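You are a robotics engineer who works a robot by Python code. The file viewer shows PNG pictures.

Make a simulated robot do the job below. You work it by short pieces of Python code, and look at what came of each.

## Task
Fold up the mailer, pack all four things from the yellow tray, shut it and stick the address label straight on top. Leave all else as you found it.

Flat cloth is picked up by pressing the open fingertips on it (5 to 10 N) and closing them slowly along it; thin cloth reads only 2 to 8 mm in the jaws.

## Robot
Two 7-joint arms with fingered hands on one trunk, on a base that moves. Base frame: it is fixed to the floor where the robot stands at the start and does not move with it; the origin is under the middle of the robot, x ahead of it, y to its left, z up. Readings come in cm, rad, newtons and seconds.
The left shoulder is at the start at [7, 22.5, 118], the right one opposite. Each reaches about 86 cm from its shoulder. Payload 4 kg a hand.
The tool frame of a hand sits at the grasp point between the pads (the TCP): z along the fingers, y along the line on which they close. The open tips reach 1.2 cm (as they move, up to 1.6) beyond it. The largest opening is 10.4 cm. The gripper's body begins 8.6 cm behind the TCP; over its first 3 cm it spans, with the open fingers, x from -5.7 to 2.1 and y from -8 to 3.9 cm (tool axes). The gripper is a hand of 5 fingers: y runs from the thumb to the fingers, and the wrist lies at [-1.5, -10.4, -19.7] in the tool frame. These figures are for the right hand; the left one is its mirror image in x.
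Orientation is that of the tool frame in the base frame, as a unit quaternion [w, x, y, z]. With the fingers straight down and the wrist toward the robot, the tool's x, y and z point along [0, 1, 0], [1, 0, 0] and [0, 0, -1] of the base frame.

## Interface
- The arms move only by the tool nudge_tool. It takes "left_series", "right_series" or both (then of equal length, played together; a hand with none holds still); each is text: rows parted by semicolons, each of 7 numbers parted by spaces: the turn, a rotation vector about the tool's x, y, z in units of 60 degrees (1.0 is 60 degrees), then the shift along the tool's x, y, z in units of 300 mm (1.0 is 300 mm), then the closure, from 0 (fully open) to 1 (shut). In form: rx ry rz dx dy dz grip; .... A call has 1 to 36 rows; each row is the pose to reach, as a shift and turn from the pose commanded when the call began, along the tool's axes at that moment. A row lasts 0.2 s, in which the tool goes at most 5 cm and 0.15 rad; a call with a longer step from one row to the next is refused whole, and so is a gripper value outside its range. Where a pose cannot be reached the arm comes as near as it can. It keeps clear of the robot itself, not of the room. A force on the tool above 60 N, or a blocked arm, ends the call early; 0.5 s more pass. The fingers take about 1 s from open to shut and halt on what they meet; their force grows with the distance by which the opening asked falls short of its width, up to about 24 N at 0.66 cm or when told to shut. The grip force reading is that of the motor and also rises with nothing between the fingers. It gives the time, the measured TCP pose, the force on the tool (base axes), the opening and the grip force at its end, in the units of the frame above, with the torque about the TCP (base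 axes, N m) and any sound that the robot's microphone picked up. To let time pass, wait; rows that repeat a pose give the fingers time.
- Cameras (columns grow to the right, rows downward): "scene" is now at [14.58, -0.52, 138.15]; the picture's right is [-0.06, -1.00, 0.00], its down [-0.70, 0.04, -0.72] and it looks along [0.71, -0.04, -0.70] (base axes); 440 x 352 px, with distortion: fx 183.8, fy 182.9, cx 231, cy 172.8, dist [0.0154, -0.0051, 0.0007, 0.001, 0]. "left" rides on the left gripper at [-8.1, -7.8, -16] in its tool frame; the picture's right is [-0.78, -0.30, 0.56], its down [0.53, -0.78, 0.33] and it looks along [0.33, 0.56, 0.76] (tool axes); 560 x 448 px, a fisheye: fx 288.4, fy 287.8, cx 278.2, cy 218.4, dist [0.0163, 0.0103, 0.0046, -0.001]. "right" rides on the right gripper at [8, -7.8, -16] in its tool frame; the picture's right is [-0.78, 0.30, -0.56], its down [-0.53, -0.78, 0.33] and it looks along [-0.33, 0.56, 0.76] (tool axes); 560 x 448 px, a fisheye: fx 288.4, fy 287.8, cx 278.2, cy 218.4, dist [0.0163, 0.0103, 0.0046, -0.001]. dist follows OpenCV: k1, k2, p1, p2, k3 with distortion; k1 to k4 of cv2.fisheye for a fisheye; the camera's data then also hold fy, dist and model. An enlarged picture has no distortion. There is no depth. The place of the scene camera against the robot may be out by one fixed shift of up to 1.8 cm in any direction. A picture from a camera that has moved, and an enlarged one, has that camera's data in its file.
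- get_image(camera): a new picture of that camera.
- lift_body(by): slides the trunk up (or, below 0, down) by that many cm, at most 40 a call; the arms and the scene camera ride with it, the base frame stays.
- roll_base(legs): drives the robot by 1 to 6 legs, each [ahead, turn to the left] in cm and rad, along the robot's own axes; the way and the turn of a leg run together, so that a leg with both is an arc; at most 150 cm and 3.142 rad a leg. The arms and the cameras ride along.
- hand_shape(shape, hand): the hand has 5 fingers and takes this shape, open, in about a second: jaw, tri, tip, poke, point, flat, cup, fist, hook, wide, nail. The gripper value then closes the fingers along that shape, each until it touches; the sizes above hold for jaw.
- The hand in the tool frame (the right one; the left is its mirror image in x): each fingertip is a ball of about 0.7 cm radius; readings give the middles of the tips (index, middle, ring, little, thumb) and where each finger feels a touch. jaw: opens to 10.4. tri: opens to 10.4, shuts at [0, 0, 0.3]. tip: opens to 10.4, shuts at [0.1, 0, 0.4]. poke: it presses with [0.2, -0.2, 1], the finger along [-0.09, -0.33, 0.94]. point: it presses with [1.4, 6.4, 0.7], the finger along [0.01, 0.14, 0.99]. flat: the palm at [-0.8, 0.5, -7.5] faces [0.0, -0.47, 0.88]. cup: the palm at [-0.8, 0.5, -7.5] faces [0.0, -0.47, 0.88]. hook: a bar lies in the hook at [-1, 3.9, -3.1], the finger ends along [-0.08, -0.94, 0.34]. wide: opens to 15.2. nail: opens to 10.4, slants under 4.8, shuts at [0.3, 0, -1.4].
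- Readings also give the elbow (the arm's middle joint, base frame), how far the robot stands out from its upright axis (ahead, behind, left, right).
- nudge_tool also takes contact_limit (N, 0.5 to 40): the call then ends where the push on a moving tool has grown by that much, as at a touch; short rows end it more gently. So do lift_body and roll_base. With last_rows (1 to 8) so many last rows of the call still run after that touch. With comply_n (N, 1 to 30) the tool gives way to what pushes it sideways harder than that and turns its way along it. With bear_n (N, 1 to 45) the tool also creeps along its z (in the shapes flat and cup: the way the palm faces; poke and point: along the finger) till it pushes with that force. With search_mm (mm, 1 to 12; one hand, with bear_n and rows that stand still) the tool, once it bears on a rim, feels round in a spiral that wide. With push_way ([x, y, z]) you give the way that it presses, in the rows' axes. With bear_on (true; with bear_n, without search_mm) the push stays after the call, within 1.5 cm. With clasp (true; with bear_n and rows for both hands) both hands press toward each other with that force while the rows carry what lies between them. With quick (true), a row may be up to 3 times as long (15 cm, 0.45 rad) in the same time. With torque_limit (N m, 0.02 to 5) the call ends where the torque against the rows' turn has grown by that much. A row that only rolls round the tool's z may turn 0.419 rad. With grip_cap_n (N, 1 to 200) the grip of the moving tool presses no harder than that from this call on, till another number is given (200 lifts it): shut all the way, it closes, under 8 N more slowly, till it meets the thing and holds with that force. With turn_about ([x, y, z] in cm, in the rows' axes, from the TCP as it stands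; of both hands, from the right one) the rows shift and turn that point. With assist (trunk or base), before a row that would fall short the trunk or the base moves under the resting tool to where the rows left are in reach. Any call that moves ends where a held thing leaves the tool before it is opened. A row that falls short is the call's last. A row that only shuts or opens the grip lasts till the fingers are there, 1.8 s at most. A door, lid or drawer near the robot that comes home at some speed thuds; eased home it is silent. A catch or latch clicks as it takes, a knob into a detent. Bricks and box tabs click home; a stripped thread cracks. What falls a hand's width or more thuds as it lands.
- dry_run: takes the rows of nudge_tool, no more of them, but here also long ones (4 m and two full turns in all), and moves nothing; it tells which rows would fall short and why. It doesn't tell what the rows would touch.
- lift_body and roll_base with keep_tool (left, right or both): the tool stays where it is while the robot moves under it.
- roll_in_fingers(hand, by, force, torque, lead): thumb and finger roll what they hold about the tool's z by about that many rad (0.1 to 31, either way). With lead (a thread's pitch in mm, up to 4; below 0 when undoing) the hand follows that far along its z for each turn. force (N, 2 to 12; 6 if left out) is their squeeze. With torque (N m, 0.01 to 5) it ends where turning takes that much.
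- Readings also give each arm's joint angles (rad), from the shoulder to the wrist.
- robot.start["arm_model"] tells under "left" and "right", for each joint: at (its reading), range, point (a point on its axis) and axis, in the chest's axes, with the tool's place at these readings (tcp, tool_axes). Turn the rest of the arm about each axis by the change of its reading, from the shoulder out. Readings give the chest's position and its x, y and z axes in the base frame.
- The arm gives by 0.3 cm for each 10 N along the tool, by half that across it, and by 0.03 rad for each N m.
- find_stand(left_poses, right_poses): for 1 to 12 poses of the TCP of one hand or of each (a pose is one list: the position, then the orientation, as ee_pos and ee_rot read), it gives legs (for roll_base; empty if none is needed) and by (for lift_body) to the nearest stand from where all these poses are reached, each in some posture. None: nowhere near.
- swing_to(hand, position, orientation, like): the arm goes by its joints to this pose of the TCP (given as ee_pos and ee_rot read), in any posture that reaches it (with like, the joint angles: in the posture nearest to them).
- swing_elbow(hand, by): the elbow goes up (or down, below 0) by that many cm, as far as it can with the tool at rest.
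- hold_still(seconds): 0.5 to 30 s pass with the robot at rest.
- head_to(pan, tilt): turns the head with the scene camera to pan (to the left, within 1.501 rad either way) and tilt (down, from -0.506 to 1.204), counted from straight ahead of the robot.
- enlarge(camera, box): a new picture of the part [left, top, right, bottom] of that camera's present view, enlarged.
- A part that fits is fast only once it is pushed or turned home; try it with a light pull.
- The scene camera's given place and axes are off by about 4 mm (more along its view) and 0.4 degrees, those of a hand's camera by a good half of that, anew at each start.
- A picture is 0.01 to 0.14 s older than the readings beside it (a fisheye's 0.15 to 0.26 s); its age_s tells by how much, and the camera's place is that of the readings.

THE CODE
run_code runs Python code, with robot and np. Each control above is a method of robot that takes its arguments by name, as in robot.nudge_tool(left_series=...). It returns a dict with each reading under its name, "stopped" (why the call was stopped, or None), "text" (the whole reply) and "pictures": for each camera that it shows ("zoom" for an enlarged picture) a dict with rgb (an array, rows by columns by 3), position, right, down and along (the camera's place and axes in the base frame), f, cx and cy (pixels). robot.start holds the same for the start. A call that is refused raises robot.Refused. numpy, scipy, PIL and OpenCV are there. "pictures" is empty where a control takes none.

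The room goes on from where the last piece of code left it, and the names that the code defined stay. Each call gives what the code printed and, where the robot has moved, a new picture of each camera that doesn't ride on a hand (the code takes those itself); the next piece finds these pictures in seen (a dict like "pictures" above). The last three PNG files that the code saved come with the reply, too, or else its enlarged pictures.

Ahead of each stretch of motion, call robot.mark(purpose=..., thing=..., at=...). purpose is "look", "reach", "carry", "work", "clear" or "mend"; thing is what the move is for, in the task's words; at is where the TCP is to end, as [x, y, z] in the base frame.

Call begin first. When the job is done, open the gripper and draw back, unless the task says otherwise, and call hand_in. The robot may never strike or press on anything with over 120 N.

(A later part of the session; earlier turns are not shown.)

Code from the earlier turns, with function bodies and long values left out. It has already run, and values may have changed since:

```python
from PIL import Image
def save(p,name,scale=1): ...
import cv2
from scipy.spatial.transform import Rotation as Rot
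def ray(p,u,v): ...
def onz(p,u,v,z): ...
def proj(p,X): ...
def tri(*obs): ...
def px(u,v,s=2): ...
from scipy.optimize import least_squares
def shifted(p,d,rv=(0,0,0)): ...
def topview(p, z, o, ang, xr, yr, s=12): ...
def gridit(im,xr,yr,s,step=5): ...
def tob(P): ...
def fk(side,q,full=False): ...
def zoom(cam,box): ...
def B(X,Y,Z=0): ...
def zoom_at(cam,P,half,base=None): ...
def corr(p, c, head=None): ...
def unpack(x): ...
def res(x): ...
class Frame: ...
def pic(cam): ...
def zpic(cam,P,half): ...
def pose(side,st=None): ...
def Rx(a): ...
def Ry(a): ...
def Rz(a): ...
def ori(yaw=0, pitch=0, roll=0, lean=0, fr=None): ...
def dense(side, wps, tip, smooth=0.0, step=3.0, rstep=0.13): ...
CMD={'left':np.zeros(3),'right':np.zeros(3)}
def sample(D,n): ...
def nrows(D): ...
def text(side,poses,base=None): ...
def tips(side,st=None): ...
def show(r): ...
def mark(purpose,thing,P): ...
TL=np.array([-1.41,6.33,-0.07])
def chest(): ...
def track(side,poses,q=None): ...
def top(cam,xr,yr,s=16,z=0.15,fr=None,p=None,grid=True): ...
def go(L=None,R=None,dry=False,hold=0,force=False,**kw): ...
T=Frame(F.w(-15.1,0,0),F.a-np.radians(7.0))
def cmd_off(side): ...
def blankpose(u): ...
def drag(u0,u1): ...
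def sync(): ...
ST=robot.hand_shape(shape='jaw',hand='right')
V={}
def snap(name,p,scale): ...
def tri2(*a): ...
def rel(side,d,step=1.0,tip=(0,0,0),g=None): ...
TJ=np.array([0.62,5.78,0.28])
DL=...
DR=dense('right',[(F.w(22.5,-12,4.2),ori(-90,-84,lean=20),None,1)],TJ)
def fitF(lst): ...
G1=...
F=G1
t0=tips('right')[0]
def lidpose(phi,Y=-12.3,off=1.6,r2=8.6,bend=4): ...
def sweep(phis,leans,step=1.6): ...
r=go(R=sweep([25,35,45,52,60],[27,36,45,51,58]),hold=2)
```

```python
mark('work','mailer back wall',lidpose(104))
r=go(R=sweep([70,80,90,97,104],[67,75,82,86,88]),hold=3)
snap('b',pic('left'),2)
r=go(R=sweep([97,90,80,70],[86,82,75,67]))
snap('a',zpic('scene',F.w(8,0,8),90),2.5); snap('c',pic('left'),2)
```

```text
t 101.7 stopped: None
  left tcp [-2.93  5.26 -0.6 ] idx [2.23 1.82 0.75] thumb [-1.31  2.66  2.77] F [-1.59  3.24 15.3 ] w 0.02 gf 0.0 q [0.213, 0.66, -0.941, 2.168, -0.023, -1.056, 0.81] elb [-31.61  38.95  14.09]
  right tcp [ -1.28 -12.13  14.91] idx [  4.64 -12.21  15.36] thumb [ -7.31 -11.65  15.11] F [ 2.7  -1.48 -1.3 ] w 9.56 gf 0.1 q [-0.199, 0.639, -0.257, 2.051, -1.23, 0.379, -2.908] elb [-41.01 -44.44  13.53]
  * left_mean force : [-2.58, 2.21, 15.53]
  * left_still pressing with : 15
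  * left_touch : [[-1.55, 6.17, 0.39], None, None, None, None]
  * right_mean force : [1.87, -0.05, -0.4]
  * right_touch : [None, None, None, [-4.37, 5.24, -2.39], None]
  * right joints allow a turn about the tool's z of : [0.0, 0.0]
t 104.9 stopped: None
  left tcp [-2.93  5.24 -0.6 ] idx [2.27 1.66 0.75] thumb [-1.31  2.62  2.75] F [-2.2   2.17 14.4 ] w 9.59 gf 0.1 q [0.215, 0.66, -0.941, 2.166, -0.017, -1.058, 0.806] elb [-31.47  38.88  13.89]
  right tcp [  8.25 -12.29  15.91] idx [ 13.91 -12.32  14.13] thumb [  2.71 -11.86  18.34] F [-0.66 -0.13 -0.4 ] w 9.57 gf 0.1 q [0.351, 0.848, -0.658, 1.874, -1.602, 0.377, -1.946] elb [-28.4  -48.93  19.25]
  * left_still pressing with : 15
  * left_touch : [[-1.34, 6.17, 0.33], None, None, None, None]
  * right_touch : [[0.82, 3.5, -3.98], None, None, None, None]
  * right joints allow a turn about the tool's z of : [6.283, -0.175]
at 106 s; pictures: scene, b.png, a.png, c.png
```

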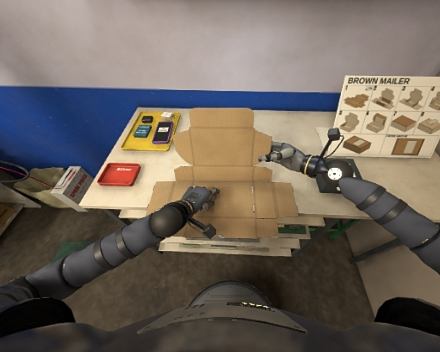

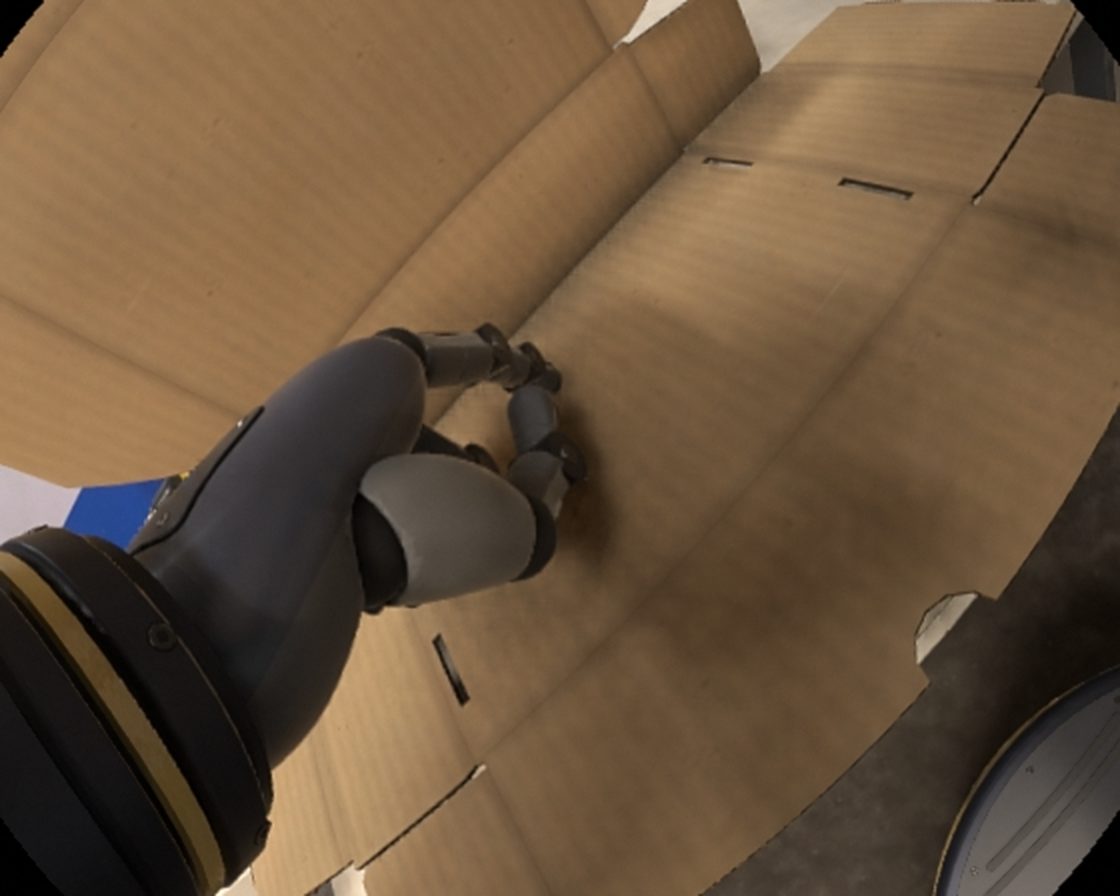

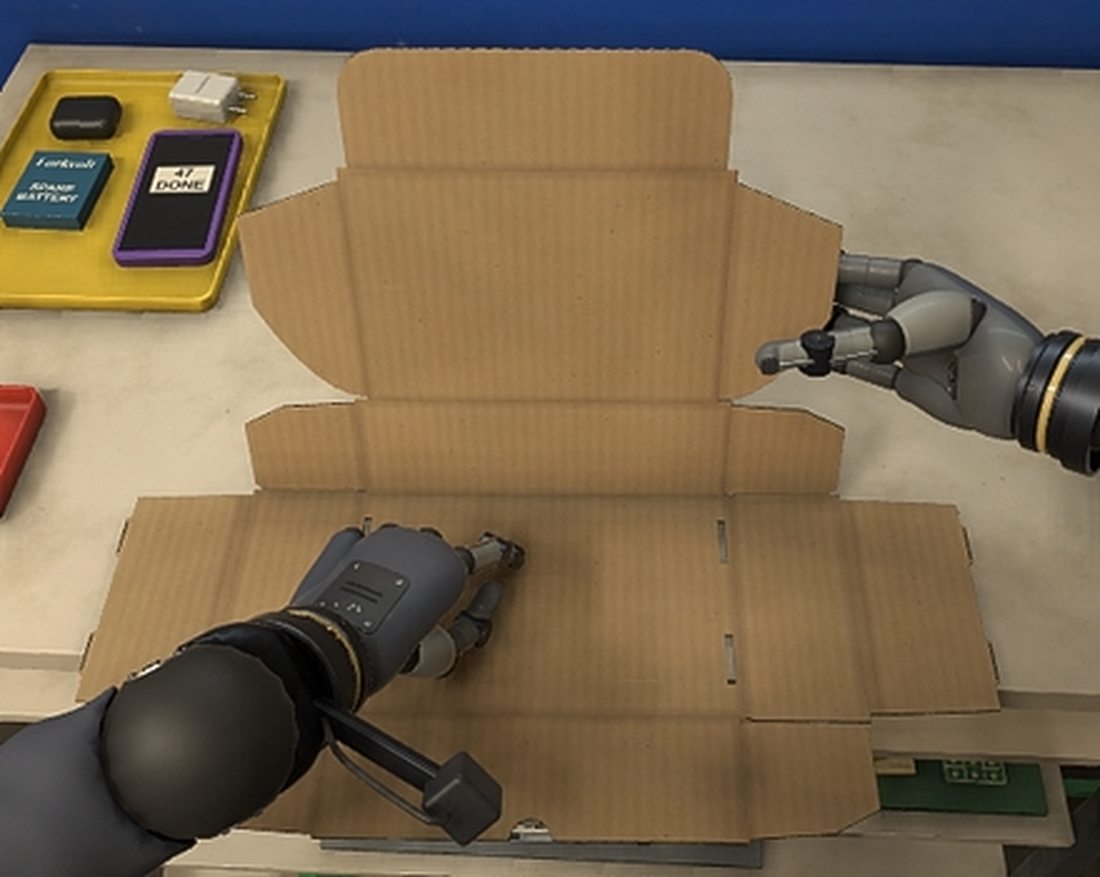

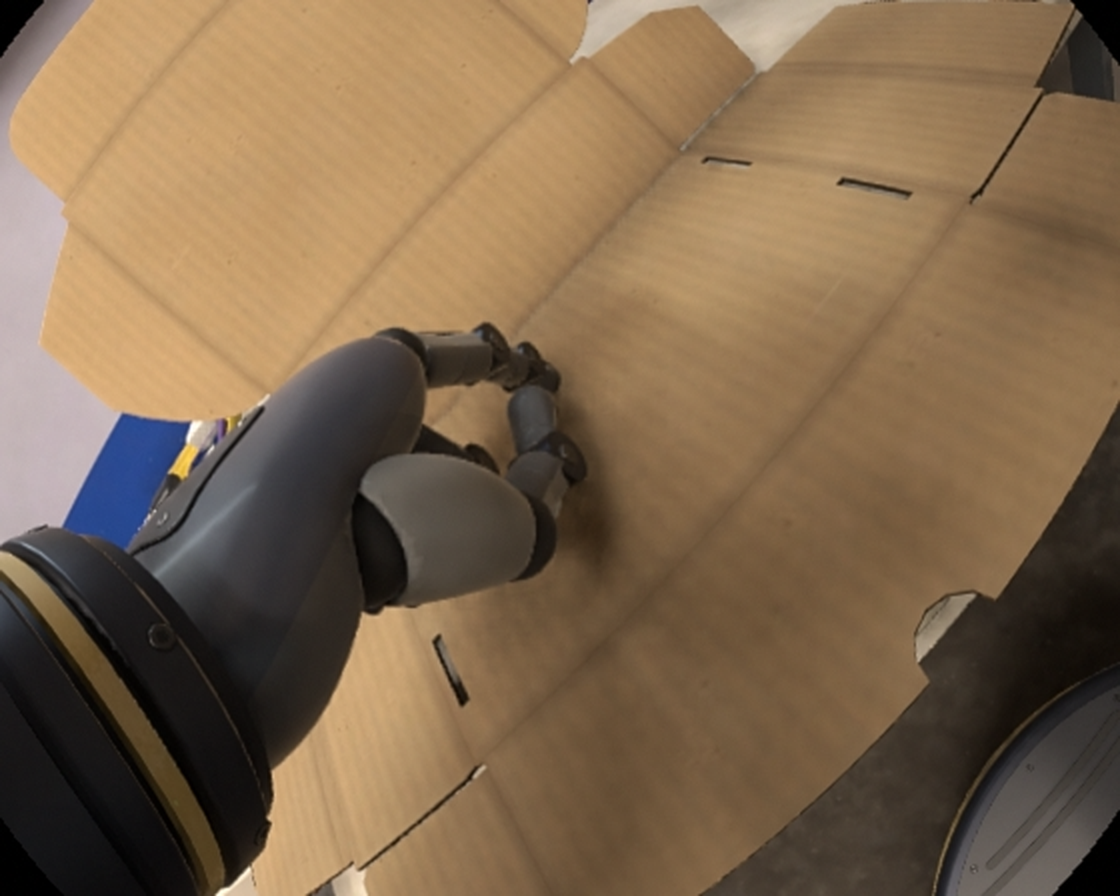

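```python
# flat outline (X,Y) per panel, and hinge (parent, point, axis so that + folds up/in)
def mir(poly,s): return [(x,s*y) for x,y in poly]
PAN={'floor':(None,None,None,[(-7.5,-11.55),(7.5,-11.55),(7.5,11.55),(-7.5,11.55)]),
'front':('floor',(-7.5,0),(0,1,0),[(-7.5,-11.25),(-14.25,-11.25),(-14.25,11.25),(-7.5,11.25)]),
'back':('floor',(7.5,0),(0,-1,0),[(7.5,-11.25),(14.25,-11.25),(14.25,11.25),(7.5,11.25)]),
'lid':('back',(14.25,0),(0,-1,0),[(14.25,-10.45),(28.75,-10.45),(28.75,10.45),(14.25,10.45)]),
'tuck':('lid',(28.7,0),(0,-1,0),[(28.7,-9.95),(33,-9.95),(34.4,-9.3),(34.9,-8),(34.9,8),(34.4,9.3),(33,9.95),(28.7,9.95)])}
for s,n in((1,'L'),(-1,'R')):
    PAN['earF'+n]=('front',(0,s*11.25),(s,0,0),mir([(-7.75,11.25),(-7.75,18.0),(-7.95,18.2),(-12.5,18.2),(-13.8,15.7),(-14.1,11.25)],s))
    PAN['earB'+n]=('back',(0,s*11.25),(s,0,0),mir([(7.75,11.25),(7.75,18.0),(7.95,18.2),(12.5,18.2),(13.8,15.7),(14.1,11.25)],s))
    PAN['dust'+n]=('lid',(0,s*10.45),(s,0,0),mir([(14.5,10.45),(14.7,11.5),(15.3,12.5),(16.2,13.5),(18,14.9),(20.4,16.3),(25.8,16.3),(28.1,10.45)],s))
    PAN['out'+n]=('floor',(0,s*11.55),(s,0,0),mir([(-7.55,11.55),(-7.55,18.4),(7.55,18.4),(7.55,11.55)],s))
    PAN['strip'+n]=('out'+n,(0,s*18.35),(s,0,0),mir([(-7.2,18.35),(-7.2,19.0),(7.2,19.0),(7.2,18.35)],s))
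    PAN['in'+n]=('strip'+n,(0,s*19.0),(s,0,0),mir([(-7.2,19.0),(-6.8,25.6),(6.8,25.6),(7.2,19.0)],s))
ANG={k:0.0 for k in PAN}
def mp(name,pt,A=None):
    A=A or ANG; P=np.array([pt[0],pt[1],0.13+(pt[2] if len(pt)>2 else 0)])
    while PAN[name][0]:
        par,h,ax,_=PAN[name]; h=np.array([h[0],h[1],0.13])
        P=h+Rot.from_rotvec(np.radians(A[name])*np.array(ax,float)).apply(P-h); name=par
    return P
def overlay(n,A=None,out=None):
    p,s=V[n]; im=np.array(Image.fromarray(p['rgb']).resize((int(p['rgb'].shape[1]*s),int(p['rgb'].shape[0]*s)),Image.LANCZOS))
    for k,(par,h,ax,poly) in PAN.items():
        Q=np.array([mp(k,q,A) for q in poly+poly[:1]]); Q=np.vstack([np.linspace(a,b,8) for a,b in zip(Q[:-1],Q[1:])])
        uv=(proj(p,F.w(Q))+.5)*s-.5
        cv2.polylines(im,[np.clip(uv*8,-1e5,1e5).astype(np.int32)],False,(0,255,255),1,cv2.LINE_AA,3)
    Image.fromarray(im).save((out or n)+'.png')
def fitA(names,lst,keep=True):
    def f(x):
        A=dict(ANG); A.update(zip(names,x))
        return np.concatenate([(proj(V[n][0],F.w(mp(k,pt,A)))[0]+.5)*V[n][1]-.5-[u,v] for n,u,v,k,pt in lst])
    s=least_squares(f,[ANG[k] for k in names]); print(dict(zip(names,s.x.round(1))),'res',s.fun.round(0))
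    if keep: ANG.update(zip(names,s.x))
ANG['back']=70
fitA(['back'],[('b',622,47,'back',(14.25,-11.25))],keep=False)
fitA(['back','lid'],[('c',583,57,'back',(14.25,-11.25)),('a',731,401,'back',(14.25,-11.25)),('a',737,170,'lid',(28.75,-10.45)),('a',338,168,'lid',(28.75,10.45)),('c',64,212,'lid',(28.75,10.45))])
overlay('a'); overlay('c')
print(robot.hold_still(seconds=1.0)['text'])
```

```text
{'back': np.float64(103.5)} res [ 0. -2.]
{'back': np.float64(73.9), 'lid': np.float64(-4.3)} res [-4. -4. -1.  2. -3. -5. -1. -5. -6.  2.]
clock: 108.6
left_ee_pos: [48.54, 49.58, 84.4]
left_ee_rot: [0.079, 0.741, 0.663, 0.068]
left_contact_force: [-2.9, 1.4, 15.2]
left_mean force: [-3.28, 1.51, 14.43]
left_still pressing with: 15
left_wrist_torque: [-0.31, -0.9, 0.02]
left_grip_width: 0.0
left_gripper_force: 0.1
left_shape: point
left_fingertips: [[-1.38, 6.31, -0.04], [1.04, -0.64, -5.83], [2.5, -1.07, -6.26], [3.71, -0.98, -6.72], [-1.84, 3.12, -2.76]]
left_touch: [[-1.41, 6.21, 0.37], -, -, -, -]
left_joint angles: [0.215, 0.66, -0.941, 2.166, -0.017, -1.059, 0.806]
left_elbow: [12.04, 74.34, 98.89]
right_ee_pos: [64.01, 35.67, 100.89]
right_ee_rot: [0.62, -0.553, -0.455, -0.32]
right_contact_force: [1.1, -0.3, -0.2]
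right_mean force: [0.67, -0.42, -0.34]
right_wrist_torque: [-0.04, 0.02, -0.01]
right_grip_width: 9.48
right_gripper_force: 0.1
right_shape: jaw
right_fingertips: [[0.58, 4.87, 0.4], [-1.13, 5.9, 0.37], [-2.67, 5.82, -0.05], [-4.27, 5.71, -1.89], [0.1, -5.91, 0.12]]
right_touch: [[0.82, 3.42, -3.99], -, -, -, -]
right_joint angles: [0.349, 0.848, -0.658, 1.874, -1.602, 0.377, -1.946]
right_elbow: [38.53, -9.44, 104.25]
trunk travel left (down, up): [-74.6, 19.4]
robot x, y, heading: [10.31, 30.32, 0.278]
stands out: [59.8, 27.0, 49.2, 54.6]
chest position: [10.08, 30.47, 125.08]
chest axes: [[0.9614, 0.2752, 0.0015], [-0.2752, 0.9614, -0.0001], [-0.0015, -0.0004, 1.0]]
head pan, tilt: [0.0, 0.918]
at 109 s; pictures: scene, a.png, c.png
```

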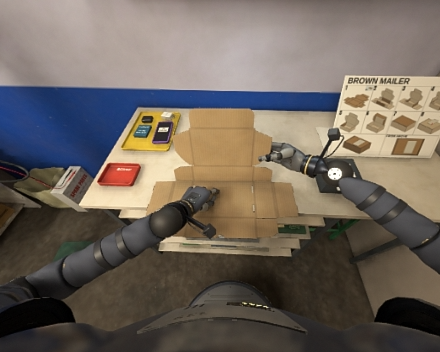

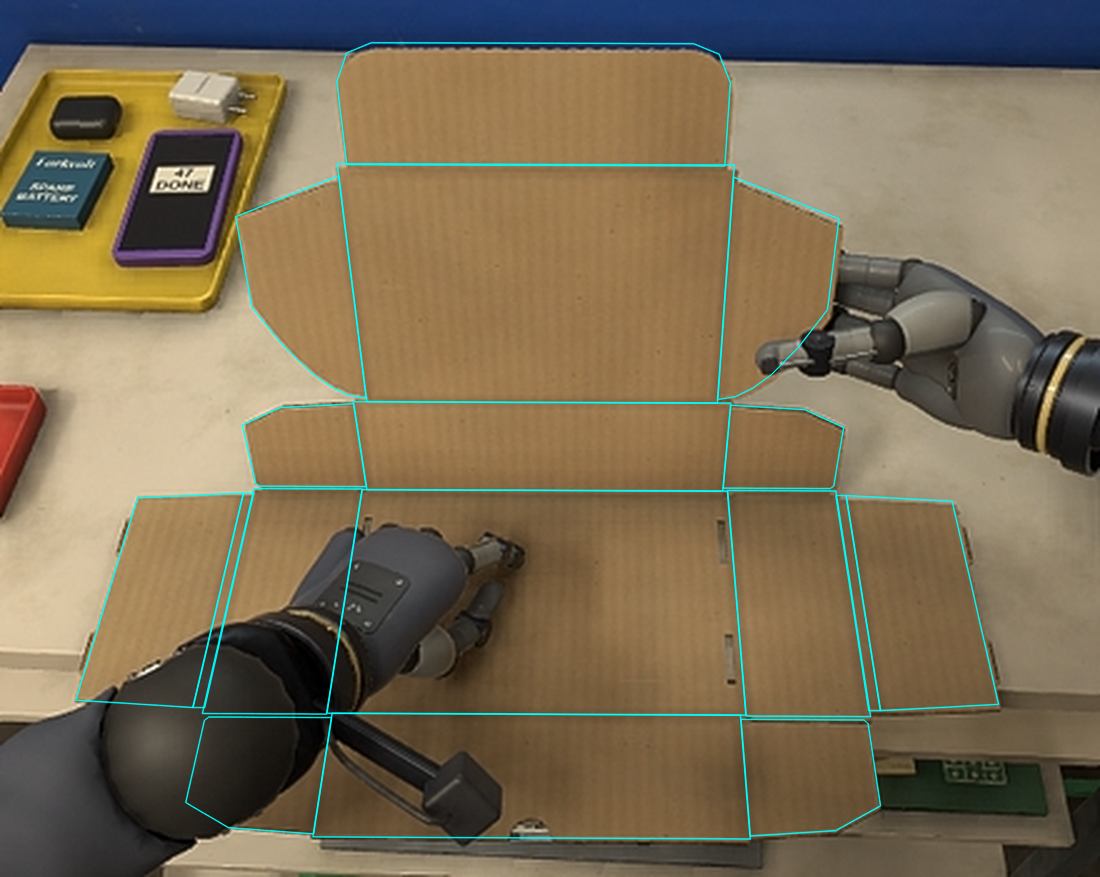

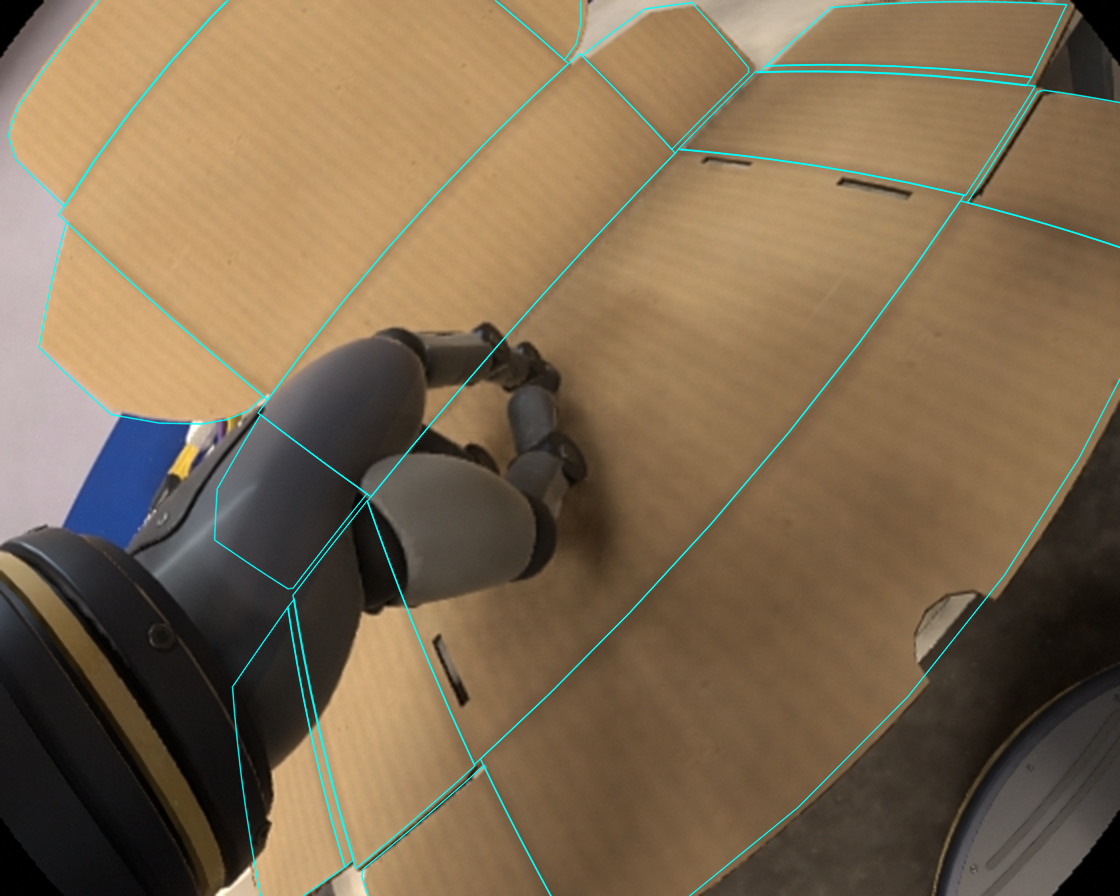

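```python
def oriS(lean,pitch,tilt=0): return F.R@Rx(-tilt)@F.R.T@ori(-90,pitch,lean=lean)
print(F.R.T@oriS(90,-90,20)[:,2])
TRING=np.array([-2.75,5.85,0.0])
for pitch,tilt,lmax in[(-90,0,115),(-105,0,115),(-105,15,115),(-115,25,110),(-90,15,115),(-125,25,100)]:
    wp=[]
    for ph in[80,90,100,110,120,130,140]:
        u=min(1,(ph-70)/30); ln=67+(lmax-67)*(ph-70)/70
        wp.append((lidpose(ph,Y=-11.8,r2=6.0,off=0.9),oriS(ln,-86+(pitch+86)*u,tilt*u),None,1.6))
    print(pitch,tilt,lmax); ps=go(R=dense('right',wp,TRING,rstep=0.1),dry=True)
    print('  wrist',np.array([F.b(P+Q@[-1.5,-10.4,-19.7]) for P,Q,g in ps['right'][::4]]).round(0).tolist(),'thumb',F.b(ps['right'][-1][0]+ps['right'][-1][1]@[0,-5.9,0.2]))
```

```text
[ 0.    0.94 -0.34]
-90 0 115
12 rows: right hand would fall short: row 8, 9, 10, 11, 12 (row 8: joint 7 at its end (1 is at the shoulder); short by 1.5 cm and 0.07 rad; another posture of the arm reaches the last pose; with assist the robot looks for a place from which the rows are in reach)
  end right q [-0.14 -0.4   0.64  1.77 -1.56  1.68 -3.  ] elb [-40.78 -13.55   9.34] wr [-16.71 -32.03   2.67] maxerr 2.4503915622469563
  wrist [[-4.0, -31.0, 19.0], [-10.0, -31.0, 15.0], [-15.0, -32.0, 8.0]] thumb [-13.81 -11.6    6.22]
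-105 0 115
12 rows: right hand would fall short: row 8, 9, 10, 11, 12 (row 8: joint 7 at its end (1 is at the shoulder); short by 0.8 cm and 0.052 rad; another posture of the arm reaches the last pose; with assist the robot looks for a place from which the rows are in reach)
  end right q [-0.06 -0.22  0.54  1.72 -1.57  1.77 -3.  ] elb [-38.23 -19.27   7.61] wr [-11.68 -35.21   5.16] maxerr 2.037295031948553
  wrist [[-3.0, -32.0, 19.0], [-5.0, -34.0, 15.0], [-10.0, -35.0, 10.0]] thumb [-13.49 -14.65   6.37]
-105 15 115
12 rows: right hand would fall short: row 9, 10, 11, 12 (row 9: joint 7 at its end (1 is at the shoulder); short by 0.6 cm and 0.035 rad; another posture of the arm reaches the last pose; with assist the robot looks for a place from which the rows are in reach)
  end right q [-0.18  0.07  0.27  1.92 -1.57  1.47 -3.  ] elb [-41.82 -28.18   7.4 ] wr [-11.84 -35.27  11.4 ] maxerr 1.660614250378036
  wrist [[-3.0, -31.0, 19.0], [-5.0, -33.0, 20.0], [-10.0, -35.0, 16.0]] thumb [-13.49 -15.15   7.18]
-115 25 110
14 rows: right hand would fall short: row 13, 14 (row 13: joint 7 at its end (1 is at the shoulder); short by 0.7 cm and 0.035 rad; another posture of the arm reaches the last pose; with assist the robot looks for a place from which the rows are in reach)
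  end right q [-0.07  0.57 -0.08  2.   -1.5   1.2  -3.  ] elb [-37.76 -42.99  12.18] wr [ -8.44 -34.68  18.23] maxerr 0.4790440252670075
  wrist [[-3.0, -31.0, 20.0], [-2.0, -33.0, 23.0], [-3.0, -34.0, 24.0], [-8.0, -35.0, 19.0]] thumb [-13.02 -16.6    9.73]
-90 15 115
12 rows: every row is in reach
  end right q [ 0.4   1.12 -1.36  1.98 -2.32 -0.58 -2.17] elb [-31.11 -54.17  25.5 ] wr [-17.29 -32.34   8.24] maxerr 3.3937249765157416e-14
  wrist [[-4.0, -31.0, 19.0], [-10.0, -30.0, 20.0], [-15.0, -31.0, 14.0]] thumb [-13.81 -12.25   6.25]
-125 25 100
14 rows: every row is in reach
  end right q [ 0.19  0.83 -0.41  1.91 -1.28  1.11 -2.96] elb [-31.59 -49.06  18.01] wr [ -4.22 -34.54  20.27] maxerr 3.222019477394343e-14
  wrist [[-3.0, -32.0, 20.0], [0.0, -34.0, 23.0], [2.0, -34.0, 24.0], [-4.0, -34.0, 21.0]] thumb [-12.07 -17.33  12.39]
at 113 s; pictures: scene
```

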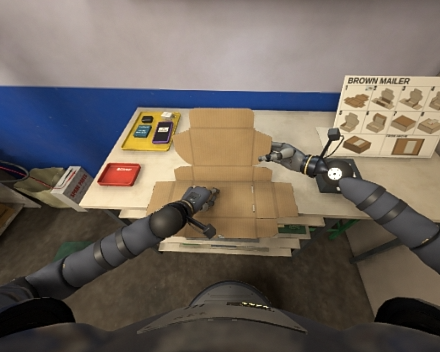

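```python
FJ=np.array([[0.62,5.8,0.3],[-1.1,5.9,0.38],[-2.75,5.85,0.0],[-4.25,5.65,-1.88]])
def lidhand(ph,ln,pitch,tilt,Y=-9.8,r2=9.3,bend=5,gap=0.8):
    Q=oriS(ln,pitch,tilt); a=np.radians(ph); b=np.radians(ph+bend)
    h=np.array([7.5+6.75*np.cos(a),0,0.13+6.75*np.sin(a)]); u=np.array([np.cos(b),0,np.sin(b)]); n=np.array([np.sin(b),0,-np.cos(b)])
    d=(FJ-FJ[0])@(F.R.T@Q).T
    P=h+u*r2+[0,Y,0]+n*(gap-(d@n).min())
    return F.w(P),Q,(P+d-h)@np.stack([u,[0,1,0],n],1)
def lw(ph):
    u=np.clip((ph-68)/27,0,1); ln=67+(93-67)*(ph-70)/70
    return lidhand(ph,ln,-86-39*u,28*u,Y=-12.3+2.8*u,gap=1.9-1.1*min(1,u*1.5))
for ph in(72,80,90,110,136): print(ph,lw(ph)[2].round(1).tolist())
sync()
mark('reach','mailer floor',F.w(-3,2,0.9))
r=go(dense('left',[(F.w(2.0,1.9,1.6),None,None,0.5),(F.w(1,2,2.6),None,None,1),(F.w(-2.8,2,2.2),None,None,1.5),(F.w(-3.1,2,0.55),None,None,0.6)],TL,smooth=0.3))
r=go(rel('left',[0,0,0],0.2),bear_n=18,bear_on=True,hold=3)
snap('c',pic('left'),2); overlay('c'); snap('a',zpic('scene',F.w(8,0,8),90),2.5); overlay('a')
```

```text
72 [[9.3, -11.9, 2.6], [7.6, -11.9, 2.4], [6.0, -12.4, 2.1], [4.7, -14.4, 1.7]]
80 [[9.3, -11.1, 2.1], [7.6, -11.3, 1.7], [6.1, -12.0, 1.3], [5.1, -14.2, 1.2]]
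90 [[9.3, -10.0, 1.8], [7.8, -10.6, 1.2], [6.4, -11.5, 0.8], [5.6, -13.8, 1.0]]
110 [[9.3, -9.5, 2.3], [8.0, -10.2, 1.4], [6.8, -11.3, 0.8], [5.9, -13.5, 1.2]]
136 [[9.3, -9.5, 2.8], [8.2, -10.2, 1.7], [7.3, -11.3, 0.8], [6.2, -13.4, 1.0]]
t 117.6 stopped: None
  left tcp [-8.41  5.72 -0.42] idx [-3.07  2.04  0.81] thumb [-6.7   3.04  2.84] F [-0.97  1.    4.6 ] w 0.0 gf 0.1 q [0.101, 0.702, -0.963, 2.3, -0.11, -1.136, 0.836] elb [-34.49  39.89  14.09]
  right tcp [  8.42 -12.18  15.9 ] idx [ 13.89 -12.33  14.19] thumb [  2.97 -11.66  18.28] F [ 1.25 -0.35 -0.1 ] w 9.65 gf 0.0 q [0.349, 0.848, -0.658, 1.876, -1.602, 0.377, -1.946] elb [-28.29 -49.08  19.28]
  * left_touch : [[-1.33, 6.36, 0.42], None, None, None, None]
  * right_touch : [[0.97, 3.03, -4.59], None, None, None, None]
  * left joints allow a turn about the tool's z of : [5.236, -1.571]
t 119.0 stopped: None
  left tcp [-8.13  5.51 -0.61] idx [-2.81  1.86  0.8 ] thumb [-6.49  2.89  2.73] F [-2.7   3.35 13.2 ] w 0.0 gf 0.1 q [0.086, 0.703, -0.958, 2.285, -0.143, -1.089, 0.852] elb [-35.12  39.97  14.04]
  right tcp [  8.26 -12.25  15.81] idx [ 13.82 -12.33  14.01] thumb [  2.8  -11.74  18.18] F [ 0.19 -1.19 -0.4 ] w 9.57 gf 0.1 q [0.349, 0.848, -0.658, 1.876, -1.602, 0.377, -1.946] elb [-28.24 -49.2   19.29]
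  * left_mean force : [-3.61, 1.87, 10.86]
  * left_still pressing with : 18
  * left_touch : [[-1.42, 6.29, 0.33], None, None, None, None]
  * right_mean force : [0.35, -0.39, -0.51]
  * left joints allow a turn about the tool's z of : [5.236, -1.571]
at 120 s; pictures: scene, c.png, a.png
```

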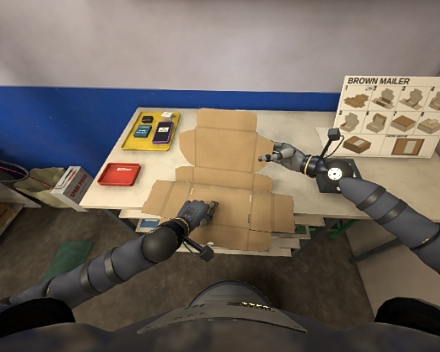

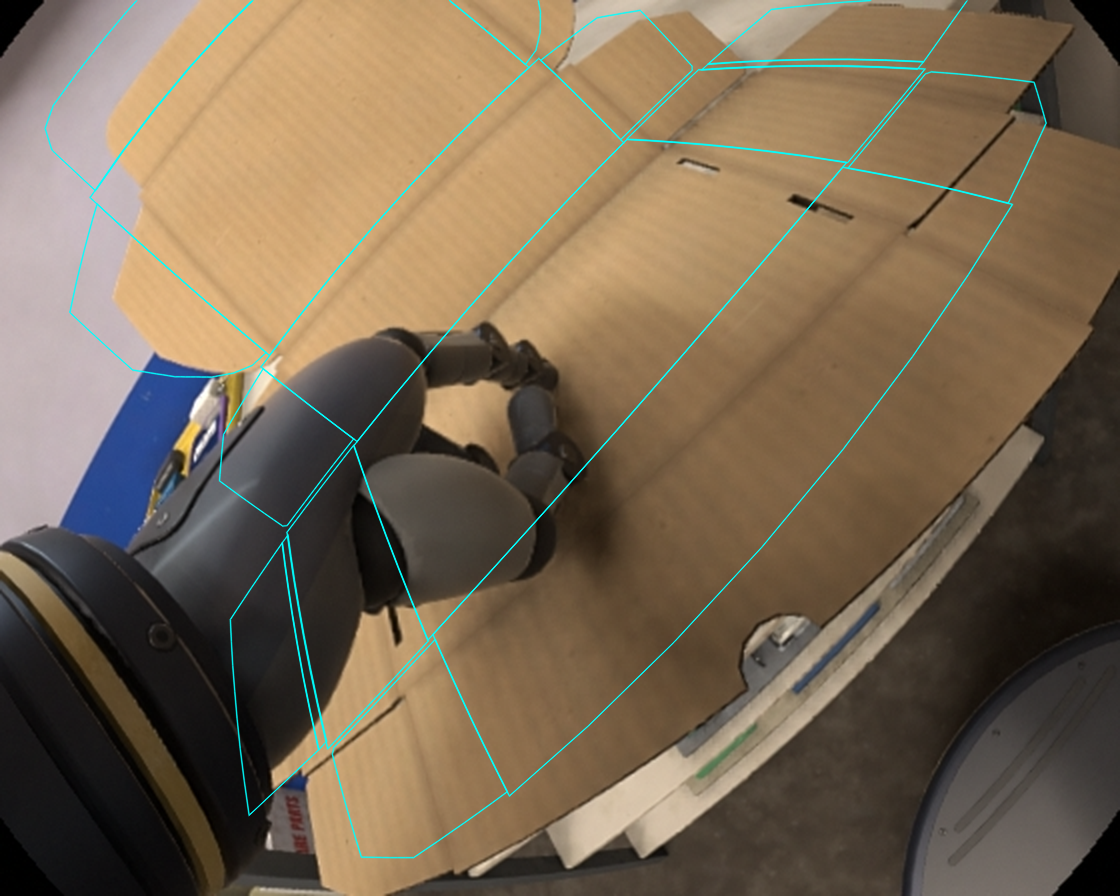

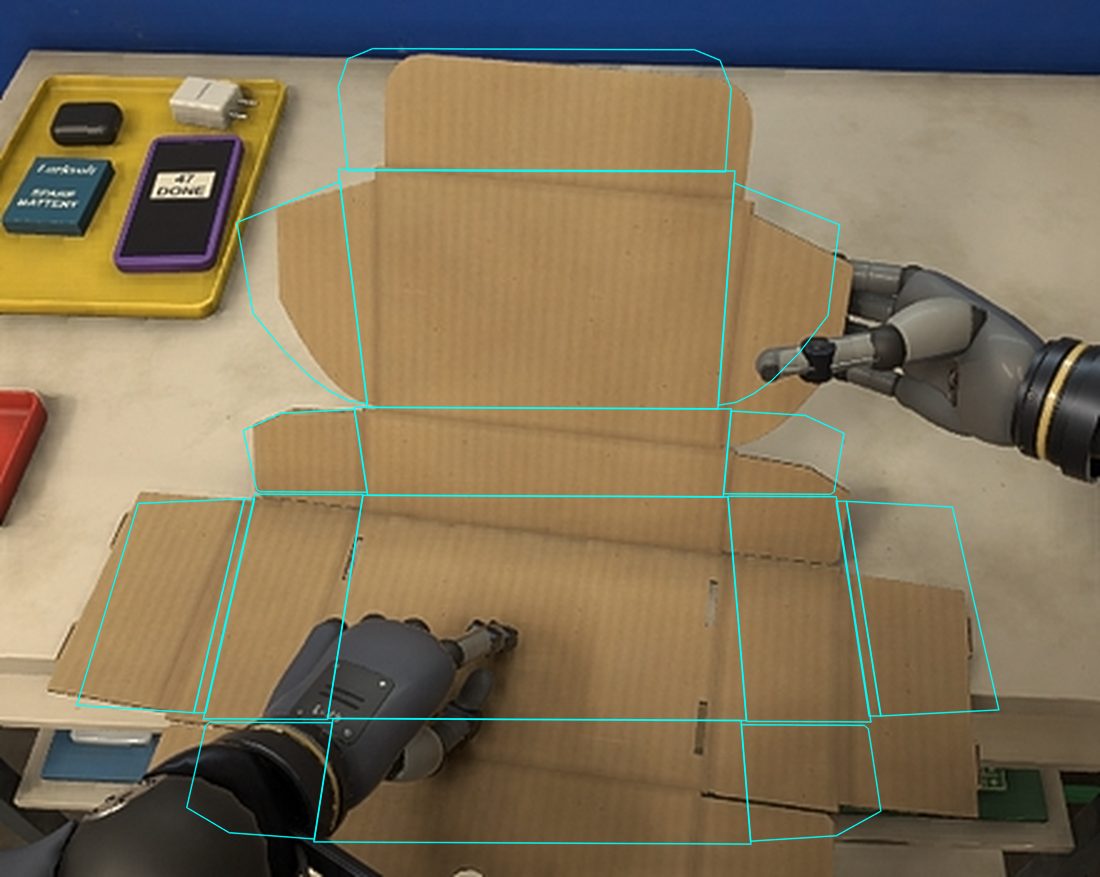

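```python
G1=fitF([('a',703,793,(-7.59,-11.31)),('a',723,552,(7.57,-11.3)),('a',976,815,(-6.95,-25.65)),('a',964,590,(6.69,-25.64)),('a',49,689,(-6.93,25.62)),('a',141,492,(6.68,25.59))])
G2=fitF([('c',909,231,(-7.59,-11.31)),('c',401,699,(-7.56,11.33)),('c',665,147,(7.57,-11.3))])
F=G1
fitA(['back','lid'],[('c',577,63,'back',(14.25,-11.25)),('a',732,449,'back',(14.25,-11.25)),('a',754,202,'lid',(28.75,-10.45)),('a',376,167,'lid',(28.75,10.45))])
overlay('a'); show(ST); print(T.b(F.w(tips('left')[0])))
```

```text
in F [-2.47  1.19  0.  ] dang -7.77 in T [2.47 2.6  0.  ] -5.77 res 0.16
in F [-2.62  1.26  0.  ] dang -7.89 in T [2.32 2.67 0.  ] -5.89 res 0.12
{'back': np.float64(56.6), 'lid': np.float64(5.4)} res [-7. -0.  4. -2. -0. -1. -2. -2.]
t 119.0 stopped: None
  left tcp [-6.19  3.52 -0.61] idx [-0.42  0.62  0.8 ] thumb [-4.21  1.14  2.73] F [-3.13  2.95 13.2 ] w 0.0 gf 0.1 q [0.086, 0.703, -0.958, 2.285, -0.143, -1.089, 0.852] elb [-37.59  34.01  14.04]
  right tcp [ 12.45 -11.86  15.81] idx [ 17.97 -11.19  14.01] thumb [  6.98 -12.1   18.18] F [ 0.35 -1.16 -0.4 ] w 9.57 gf 0.1 q [0.349, 0.848, -0.658, 1.876, -1.602, 0.377, -1.946] elb [-18.72 -53.41  19.29]
  * left_mean force : [-3.61, 1.87, 10.86]
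  * left_still pressing with : 18
  * left_touch : [[-1.42, 6.29, 0.33], None, None, None, None]
  * right_mean force : [0.35, -0.39, -0.51]
  * left joints allow a turn about the tool's z of : [5.236, -1.571]
[2.11 3.26 0.8 ]
at 120 s; pictures: a.png
```

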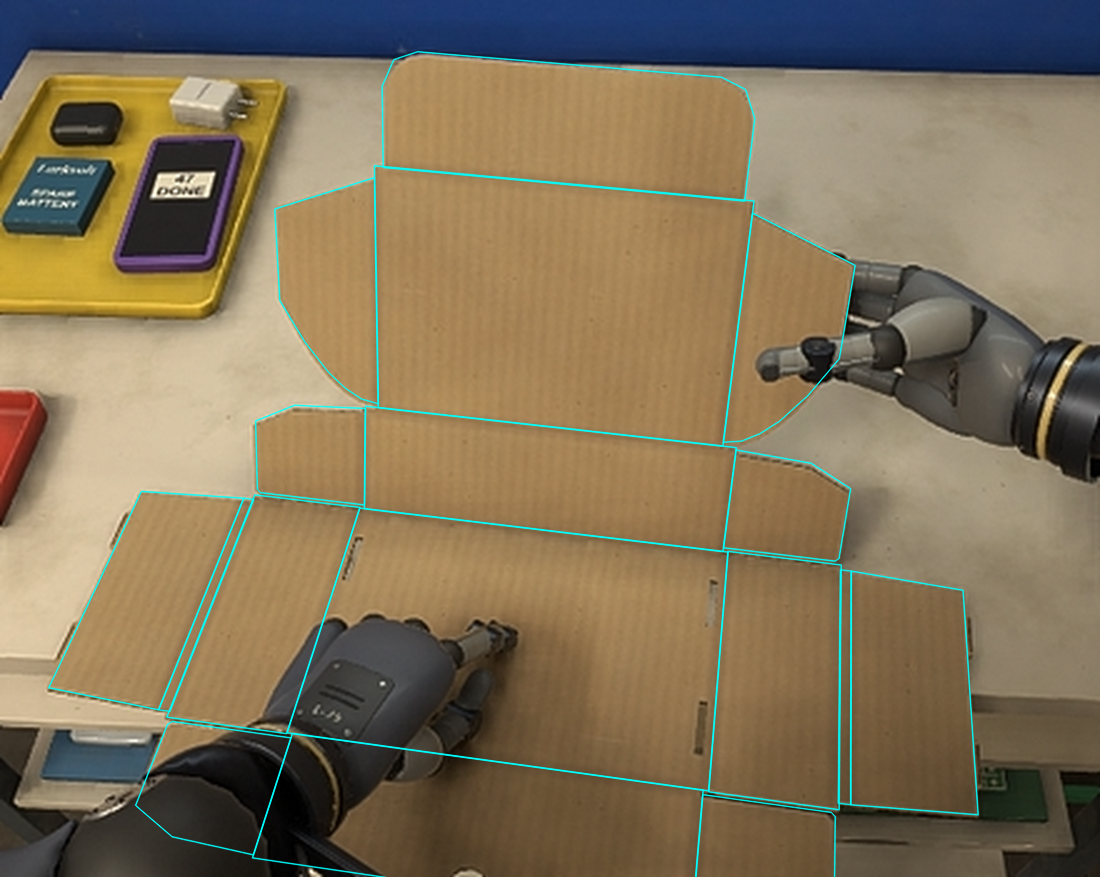

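```python
def chain(pts,r,n=3):
    out=[]
    for a,b in zip(pts[:-1],pts[1:]):
        for t in np.linspace(0,1,n,endpoint=False): out.append([*(np.array(a)*(1-t)+np.array(b)*t),r])
    out.append([*pts[-1],min(r,0.72)]); return out
MCP=[(1.0,2.7,-7.7),(-1.0,2.9,-7.8),(-2.9,2.5,-8.0),(-4.7,1.9,-8.3)]
BODY={'palm':[[x,y,z,1.4] for x in(0.7,-1.2,-3,-4.5) for y,z in((2.2,-8),(0.5,-9.3),(-1.2,-10.6),(-3,-11.8))],
 'wrist':[[-1.5,-5.6,-13.4,3.7],[-1.5,-7.5,-15.9,3.8],[-1.5,-10.4,-19.7,5.0]],'cam':[[8,-7.8,-16.8,2.3],[5,-7.6,-16.4,1.3]]}
def handmodel(shape,g=0.0):
    H=dict(BODY)
    if shape=='jaw':
        y=5.85-5.15*g
        for n,m,t in zip(('idx','mid','ring','lit'),MCP,((0.62,y,0.3),(-1.1,y,0.38),(-2.75,y+.05,0),(-4.25,y-0.2+0.5*g,-1.88+0.7*g))):
            t=np.array(t); H[n]=chain([m,t+[0,-0.9+2.9*g,-4.1],t+[0,-0.1+0.5*g,-2.0],t],0.82)
        H['thumb']=chain([(0.6,-2.8,-9.3),(0.2,-5.0+3.0*g,-4.6),(0,-5.85+4.7*g,-1.9),(0,-5.85+5.05*g,0.25)],1.0)
    if shape=='point':
        H['idx']=chain([MCP[0],(1.35,5.2,-4.2),(1.42,6.0,-2.0),(1.45,6.3,0)],0.82)
        for n,m,t in zip(('mid','ring','lit'),MCP[1:],((-1.0,-0.64,-5.7),(-2.5,-1.0,-6.3),(-3.7,-1.0,-6.7))):
            t=np.array(t); H[n]=chain([m,(m[0],m[1]+0.2,m[2]+4.4),t+[0,0.6,2.3],t],0.85)
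        H['thumb']=chain([(0.8,-2.8,-9.3),(1.2,-1.2,-4.2),(1.8,1.2,-2.1),(1.8,3.15,-2.7)],1.0)
    return {k:np.array(v,float) for k,v in H.items()}
def polyd(P,Q):
    # distance of points P to planar polygon Q
    n=np.cross(Q[1]-Q[0],Q[-1]-Q[0]); n/=np.linalg.norm(n); h=(P-Q[0])@n; Pp=P-h[:,None]*n
    E=np.roll(Q,-1,0)-Q; D=Pp[:,None]-Q[None]; sg=np.cross(E[None],D)@n
    ins=(sg>=-1e-6).all(1)|(sg<=1e-6).all(1)
    t=np.clip((D*E).sum(2)/(E*E).sum(1),0,1); de=np.linalg.norm(D-t[...,None]*E,axis=2).min(1)
    return np.where(ins,np.abs(h),np.hypot(h,de))
DISP=None
def clear(side,H,P,Q,A=None,thr=0.6):
    out=[]; polys={k:np.array([mp(k,q,A) for q in PAN[k][3]]) for k in PAN}
    for hn,S in H.items():
        c=S[:,:3]*([-1,1,1] if side=='left' else 1); W=P+c@Q.T; Bp=F.b(W); Tp=T.b(W)
        for k,Qp in polys.items():
            d=(polyd(Bp,Qp)-S[:,3]-0.08).min()
            if d<thr: out.append((hn,k,round(d,1)))
        d=(np.hypot(np.maximum(0,-Tp[:,0]),np.maximum(0,Tp[:,2]))-S[:,3]).min()
        if d<thr: out.append((hn,'table',round(d,1)))
        d=(np.linalg.norm(np.maximum(np.maximum([4.5,-47,0]-Tp,Tp-[20,-33,8]),0),axis=1)-S[:,3]).min()
        if d<thr+1: out.append((hn,'DISP',round(d,1)))
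    return [(a,b,float(c)) for a,b,c in out]
HJ=handmodel('jaw'); HP=handmodel('point')
def lw(ph,gap=0.8):
    u=np.clip((ph-57)/98,0,1)
    return lidhand(ph,60+45*u,-120,15,Y=-6.2,r2=18.3,bend=5+4*min(1,u*2),gap=gap)
for ph in(57,75,95,115,135,155):
    P,Q,d=lw(ph); A=dict(ANG,back=ph,lid=5+4*min(1,(ph-57)/49))
    print(ph,F.b(P),d.round(1).tolist(),clear('right',HJ,P-Q@FJ[0],Q,A))
Q=ori(-70,8)
for ph in(100,130,155): print('L',clear('left',HP,F.w(2,21,0.8)-Q@TL,Q,dict(ANG,back=ph,lid=9)))
ps=go(R=dense('right',[(*lw(57,2.5)[:2],None,2)]+[(*lw(ph)[:2],None,2.2) for ph in range(60,160,8)],FJ[0],rstep=0.1),dry=True)
```

```text
57 [20.49 -6.2  21.56] [[18.3, -6.2, 0.8], [16.6, -6.5, 0.8], [15.1, -7.2, 0.8], [14.0, -9.3, 1.3]] [('idx', 'tuck', 0.1), ('mid', 'tuck', -0.0), ('ring', 'lid', 0.2), ('ring', 'tuck', 0.1), ('lit', 'lid', 0.5), ('lit', 'tuck', 0.6)]
75 [13.35 -6.2  24.54] [[18.3, -6.2, 1.4], [16.6, -6.5, 1.1], [15.1, -7.3, 0.8], [14.0, -9.4, 1.1]] [('mid', 'tuck', 0.2), ('ring', 'lid', 0.3), ('ring', 'tuck', 0.0), ('lit', 'lid', 0.3), ('lit', 'tuck', 0.4)]
95 [ 4.76 -6.2  25.14] [[18.3, -6.2, 2.0], [16.8, -6.5, 1.3], [15.3, -7.3, 0.8], [14.2, -9.4, 1.0]] [('mid', 'tuck', 0.5), ('ring', 'lid', 0.4), ('ring', 'tuck', 0.0), ('lit', 'lid', 0.2), ('lit', 'tuck', 0.2), ('lit', 'dustR', 0.5)]
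115 [-3.42 -6.2  22.88] [[18.3, -6.2, 2.6], [16.9, -6.5, 1.6], [15.7, -7.3, 0.8], [14.4, -9.4, 0.8]] [('ring', 'tuck', 0.1), ('lit', 'lid', -0.0), ('lit', 'tuck', 0.0), ('lit', 'dustR', 0.4)]
135 [-10.17  -6.2   18.29] [[18.3, -6.2, 3.2], [17.1, -6.5, 2.0], [16.0, -7.3, 1.0], [14.7, -9.3, 0.8]] [('ring', 'tuck', 0.2), ('lit', 'lid', 0.0), ('lit', 'tuck', -0.0), ('lit', 'dustR', 0.6)]
155 [-15.15  -6.2   11.72] [[18.3, -6.2, 3.8], [17.4, -6.5, 2.4], [16.4, -7.3, 1.2], [15.2, -9.2, 0.8]] [('ring', 'tuck', 0.4), ('lit', 'lid', 0.2), ('lit', 'tuck', 0.0)]
L [('idx', 'inL', -0.2), ('idx', 'table', 0.0)]
L [('idx', 'inL', -0.2), ('idx', 'table', 0.0)]
L [('idx', 'inL', -0.2), ('idx', 'table', 0.0)]
26 rows: right hand would fall short: row 25, 26 (row 25: joint 7 at its end (1 is at the shoulder); short by 1.0 cm and 0.017 rad; another posture of the arm reaches the last pose; with assist the robot looks for a place from which the rows are in reach)
  end right q [-0.58  0.69 -0.28  2.35 -1.54  0.69 -3.  ] elb [-40.92 -53.12  17.47] wr [-18.64 -31.61  14.96] maxerr 0.6780463236617333
at 122 s; pictures: scene
```

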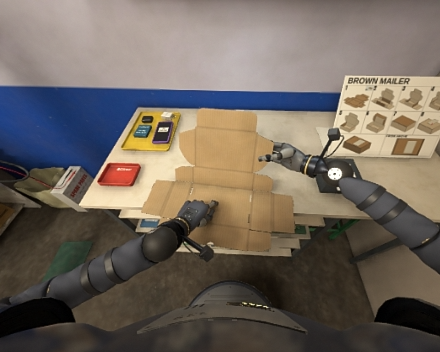

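```python
def lw(ph,gap=0.8):
    u=np.clip((ph-57)/98,0,1)
    return lidhand(ph,60+33*u,-120,15,Y=-5.6,r2=18.3,bend=5+4*min(1,u*2),gap=gap)
def check(side,H,D,A=None,thr=0.4,every=1):
    for i,(P,Q,g) in enumerate(sample(D,nrows(D))):
        if i%every==0:
            c=clear(side,H(g) if callable(H) else H,P,Q,A,thr)
            if c: print(' row',i,c)
P1,Q1,_=lidhand(57,63,-105,8,Y=-11.5,r2=13.5,bend=5,gap=3.2)
DR=dense('right',[(P1,Q1,None,2.5),(*lw(57,2.2)[:2],None,2.5)],FJ[0],smooth=0.4)
check('right',HJ,DR)
mark('reach','mailer lid',lw(57)[0])
r=go(R=DR)
sync()
mark('reach','mailer left side flap',F.w(2,21,0.9))
tl=tips('left')[0]
DL=dense('left',[(F.w(tl+[0,0,1.5]),None,None,0.8),(F.w(0,5,3.5),None,None,3),(F.w(1.7,19.5,3.5),ori(-65,8),None,3.5),(F.w(2,21,1.3),ori(-70,8),None,1.5),(F.w(2,21,0.7),None,None,0.5)],TL,smooth=0.3)
check('left',HP,DL)
r=go(DL)
r=go(rel('left',[0,0,0],0.2),bear_n=14,bear_on=True,hold=4)
snap('a',zpic('scene',F.w(8,0,8),90),2.5); overlay('a')
```

```text
t 124.1 stopped: None
  left tcp [-6.15  3.49 -0.77] idx [-0.51  0.63  0.71] thumb [-4.21  1.13  2.6 ] F [-2.66  2.68 16.7 ] w 9.6 gf 0.1 q [0.082, 0.703, -0.956, 2.278, -0.152, -1.075, 0.857] elb [-37.55  34.11  14.12]
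  right tcp [17.47 -8.12 23.8 ] idx [22.01 -5.68 21.07] thumb [ 12.95 -10.24  27.07] F [ 0.25  0.37 -1.1 ] w 9.48 gf 0.0 q [0.796, 0.628, -0.684, 1.452, -1.218, 1.002, -2.138] elb [ -8.24 -46.09  22.24]
  * left_still pressing with : 18
  * left_touch : [[-1.5, 6.32, 0.37], None, None, None, None]
  * right joints allow a turn about the tool's z of : [1.571, -0.698]
 row 0 [('idx', 'floor', -0.6), ('idx', 'table', -0.7), ('thumb', 'floor', -0.3)]
 row 1 [('idx', 'floor', -0.2), ('idx', 'table', 0.0)]
 row 14 [('idx', 'inL', -0.1), ('idx', 'table', 0.1)]
 row 15 [('idx', 'inL', -0.3), ('idx', 'table', -0.1)]
t 128.6 stopped: None
  left tcp [ 1.  27.3  0.2] idx [ 1.9  20.98  0.91] thumb [ 0.33 24.07  3.34] F [-0.41 -0.04  2.8 ] w 0.0 gf 0.1 q [0.67, 1.093, -0.995, 1.484, 1.99, -1.025, -1.349] elb [-30.8   43.45  27.69]
  right tcp [17.52 -8.13 23.7 ] idx [22.06 -5.71 20.96] thumb [ 13.   -10.23  26.98] F [ 0.7 -0.8 -1. ] w 9.48 gf 0.1 q [0.794, 0.63, -0.684, 1.456, -1.22, 0.998, -2.135] elb [ -8.14 -46.39  21.86]
  * left_touch : [[-1.44, 6.3, 0.49], None, None, None, None]
  * left joints allow a turn about the tool's z of : [2.094, -0.698]
t 129.8 stopped: None
  left tcp [ 1.03 27.21 -0.28] idx [ 1.9  20.85  0.66] thumb [ 0.34 24.04  2.92] F [-1.67  4.06 11.5 ] w 0.0 gf 0.2 q [0.656, 1.082, -0.984, 1.466, 2.011, -1.025, -1.375] elb [-30.7   43.06  27.43]
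  right tcp [17.36 -8.12 23.73] idx [21.9  -5.69 21.  ] thumb [ 12.84 -10.22  27.  ] F [0.41 0.04 0.  ] w 9.48 gf 0.1 q [0.794, 0.63, -0.684, 1.456, -1.22, 0.998, -2.136] elb [ -8.14 -46.39  21.86]
  * left_mean force : [-2.02, 2.76, 9.14]
  * left_still pressing with : 14
  * left_touch : [[-1.39, 6.47, 0.36], None, None, None, None]
  * right_mean force : [-0.07, -0.2, -0.24]
  * left joints allow a turn about the tool's z of : [2.094, -0.698]
at 130 s; pictures: scene, a.png
```

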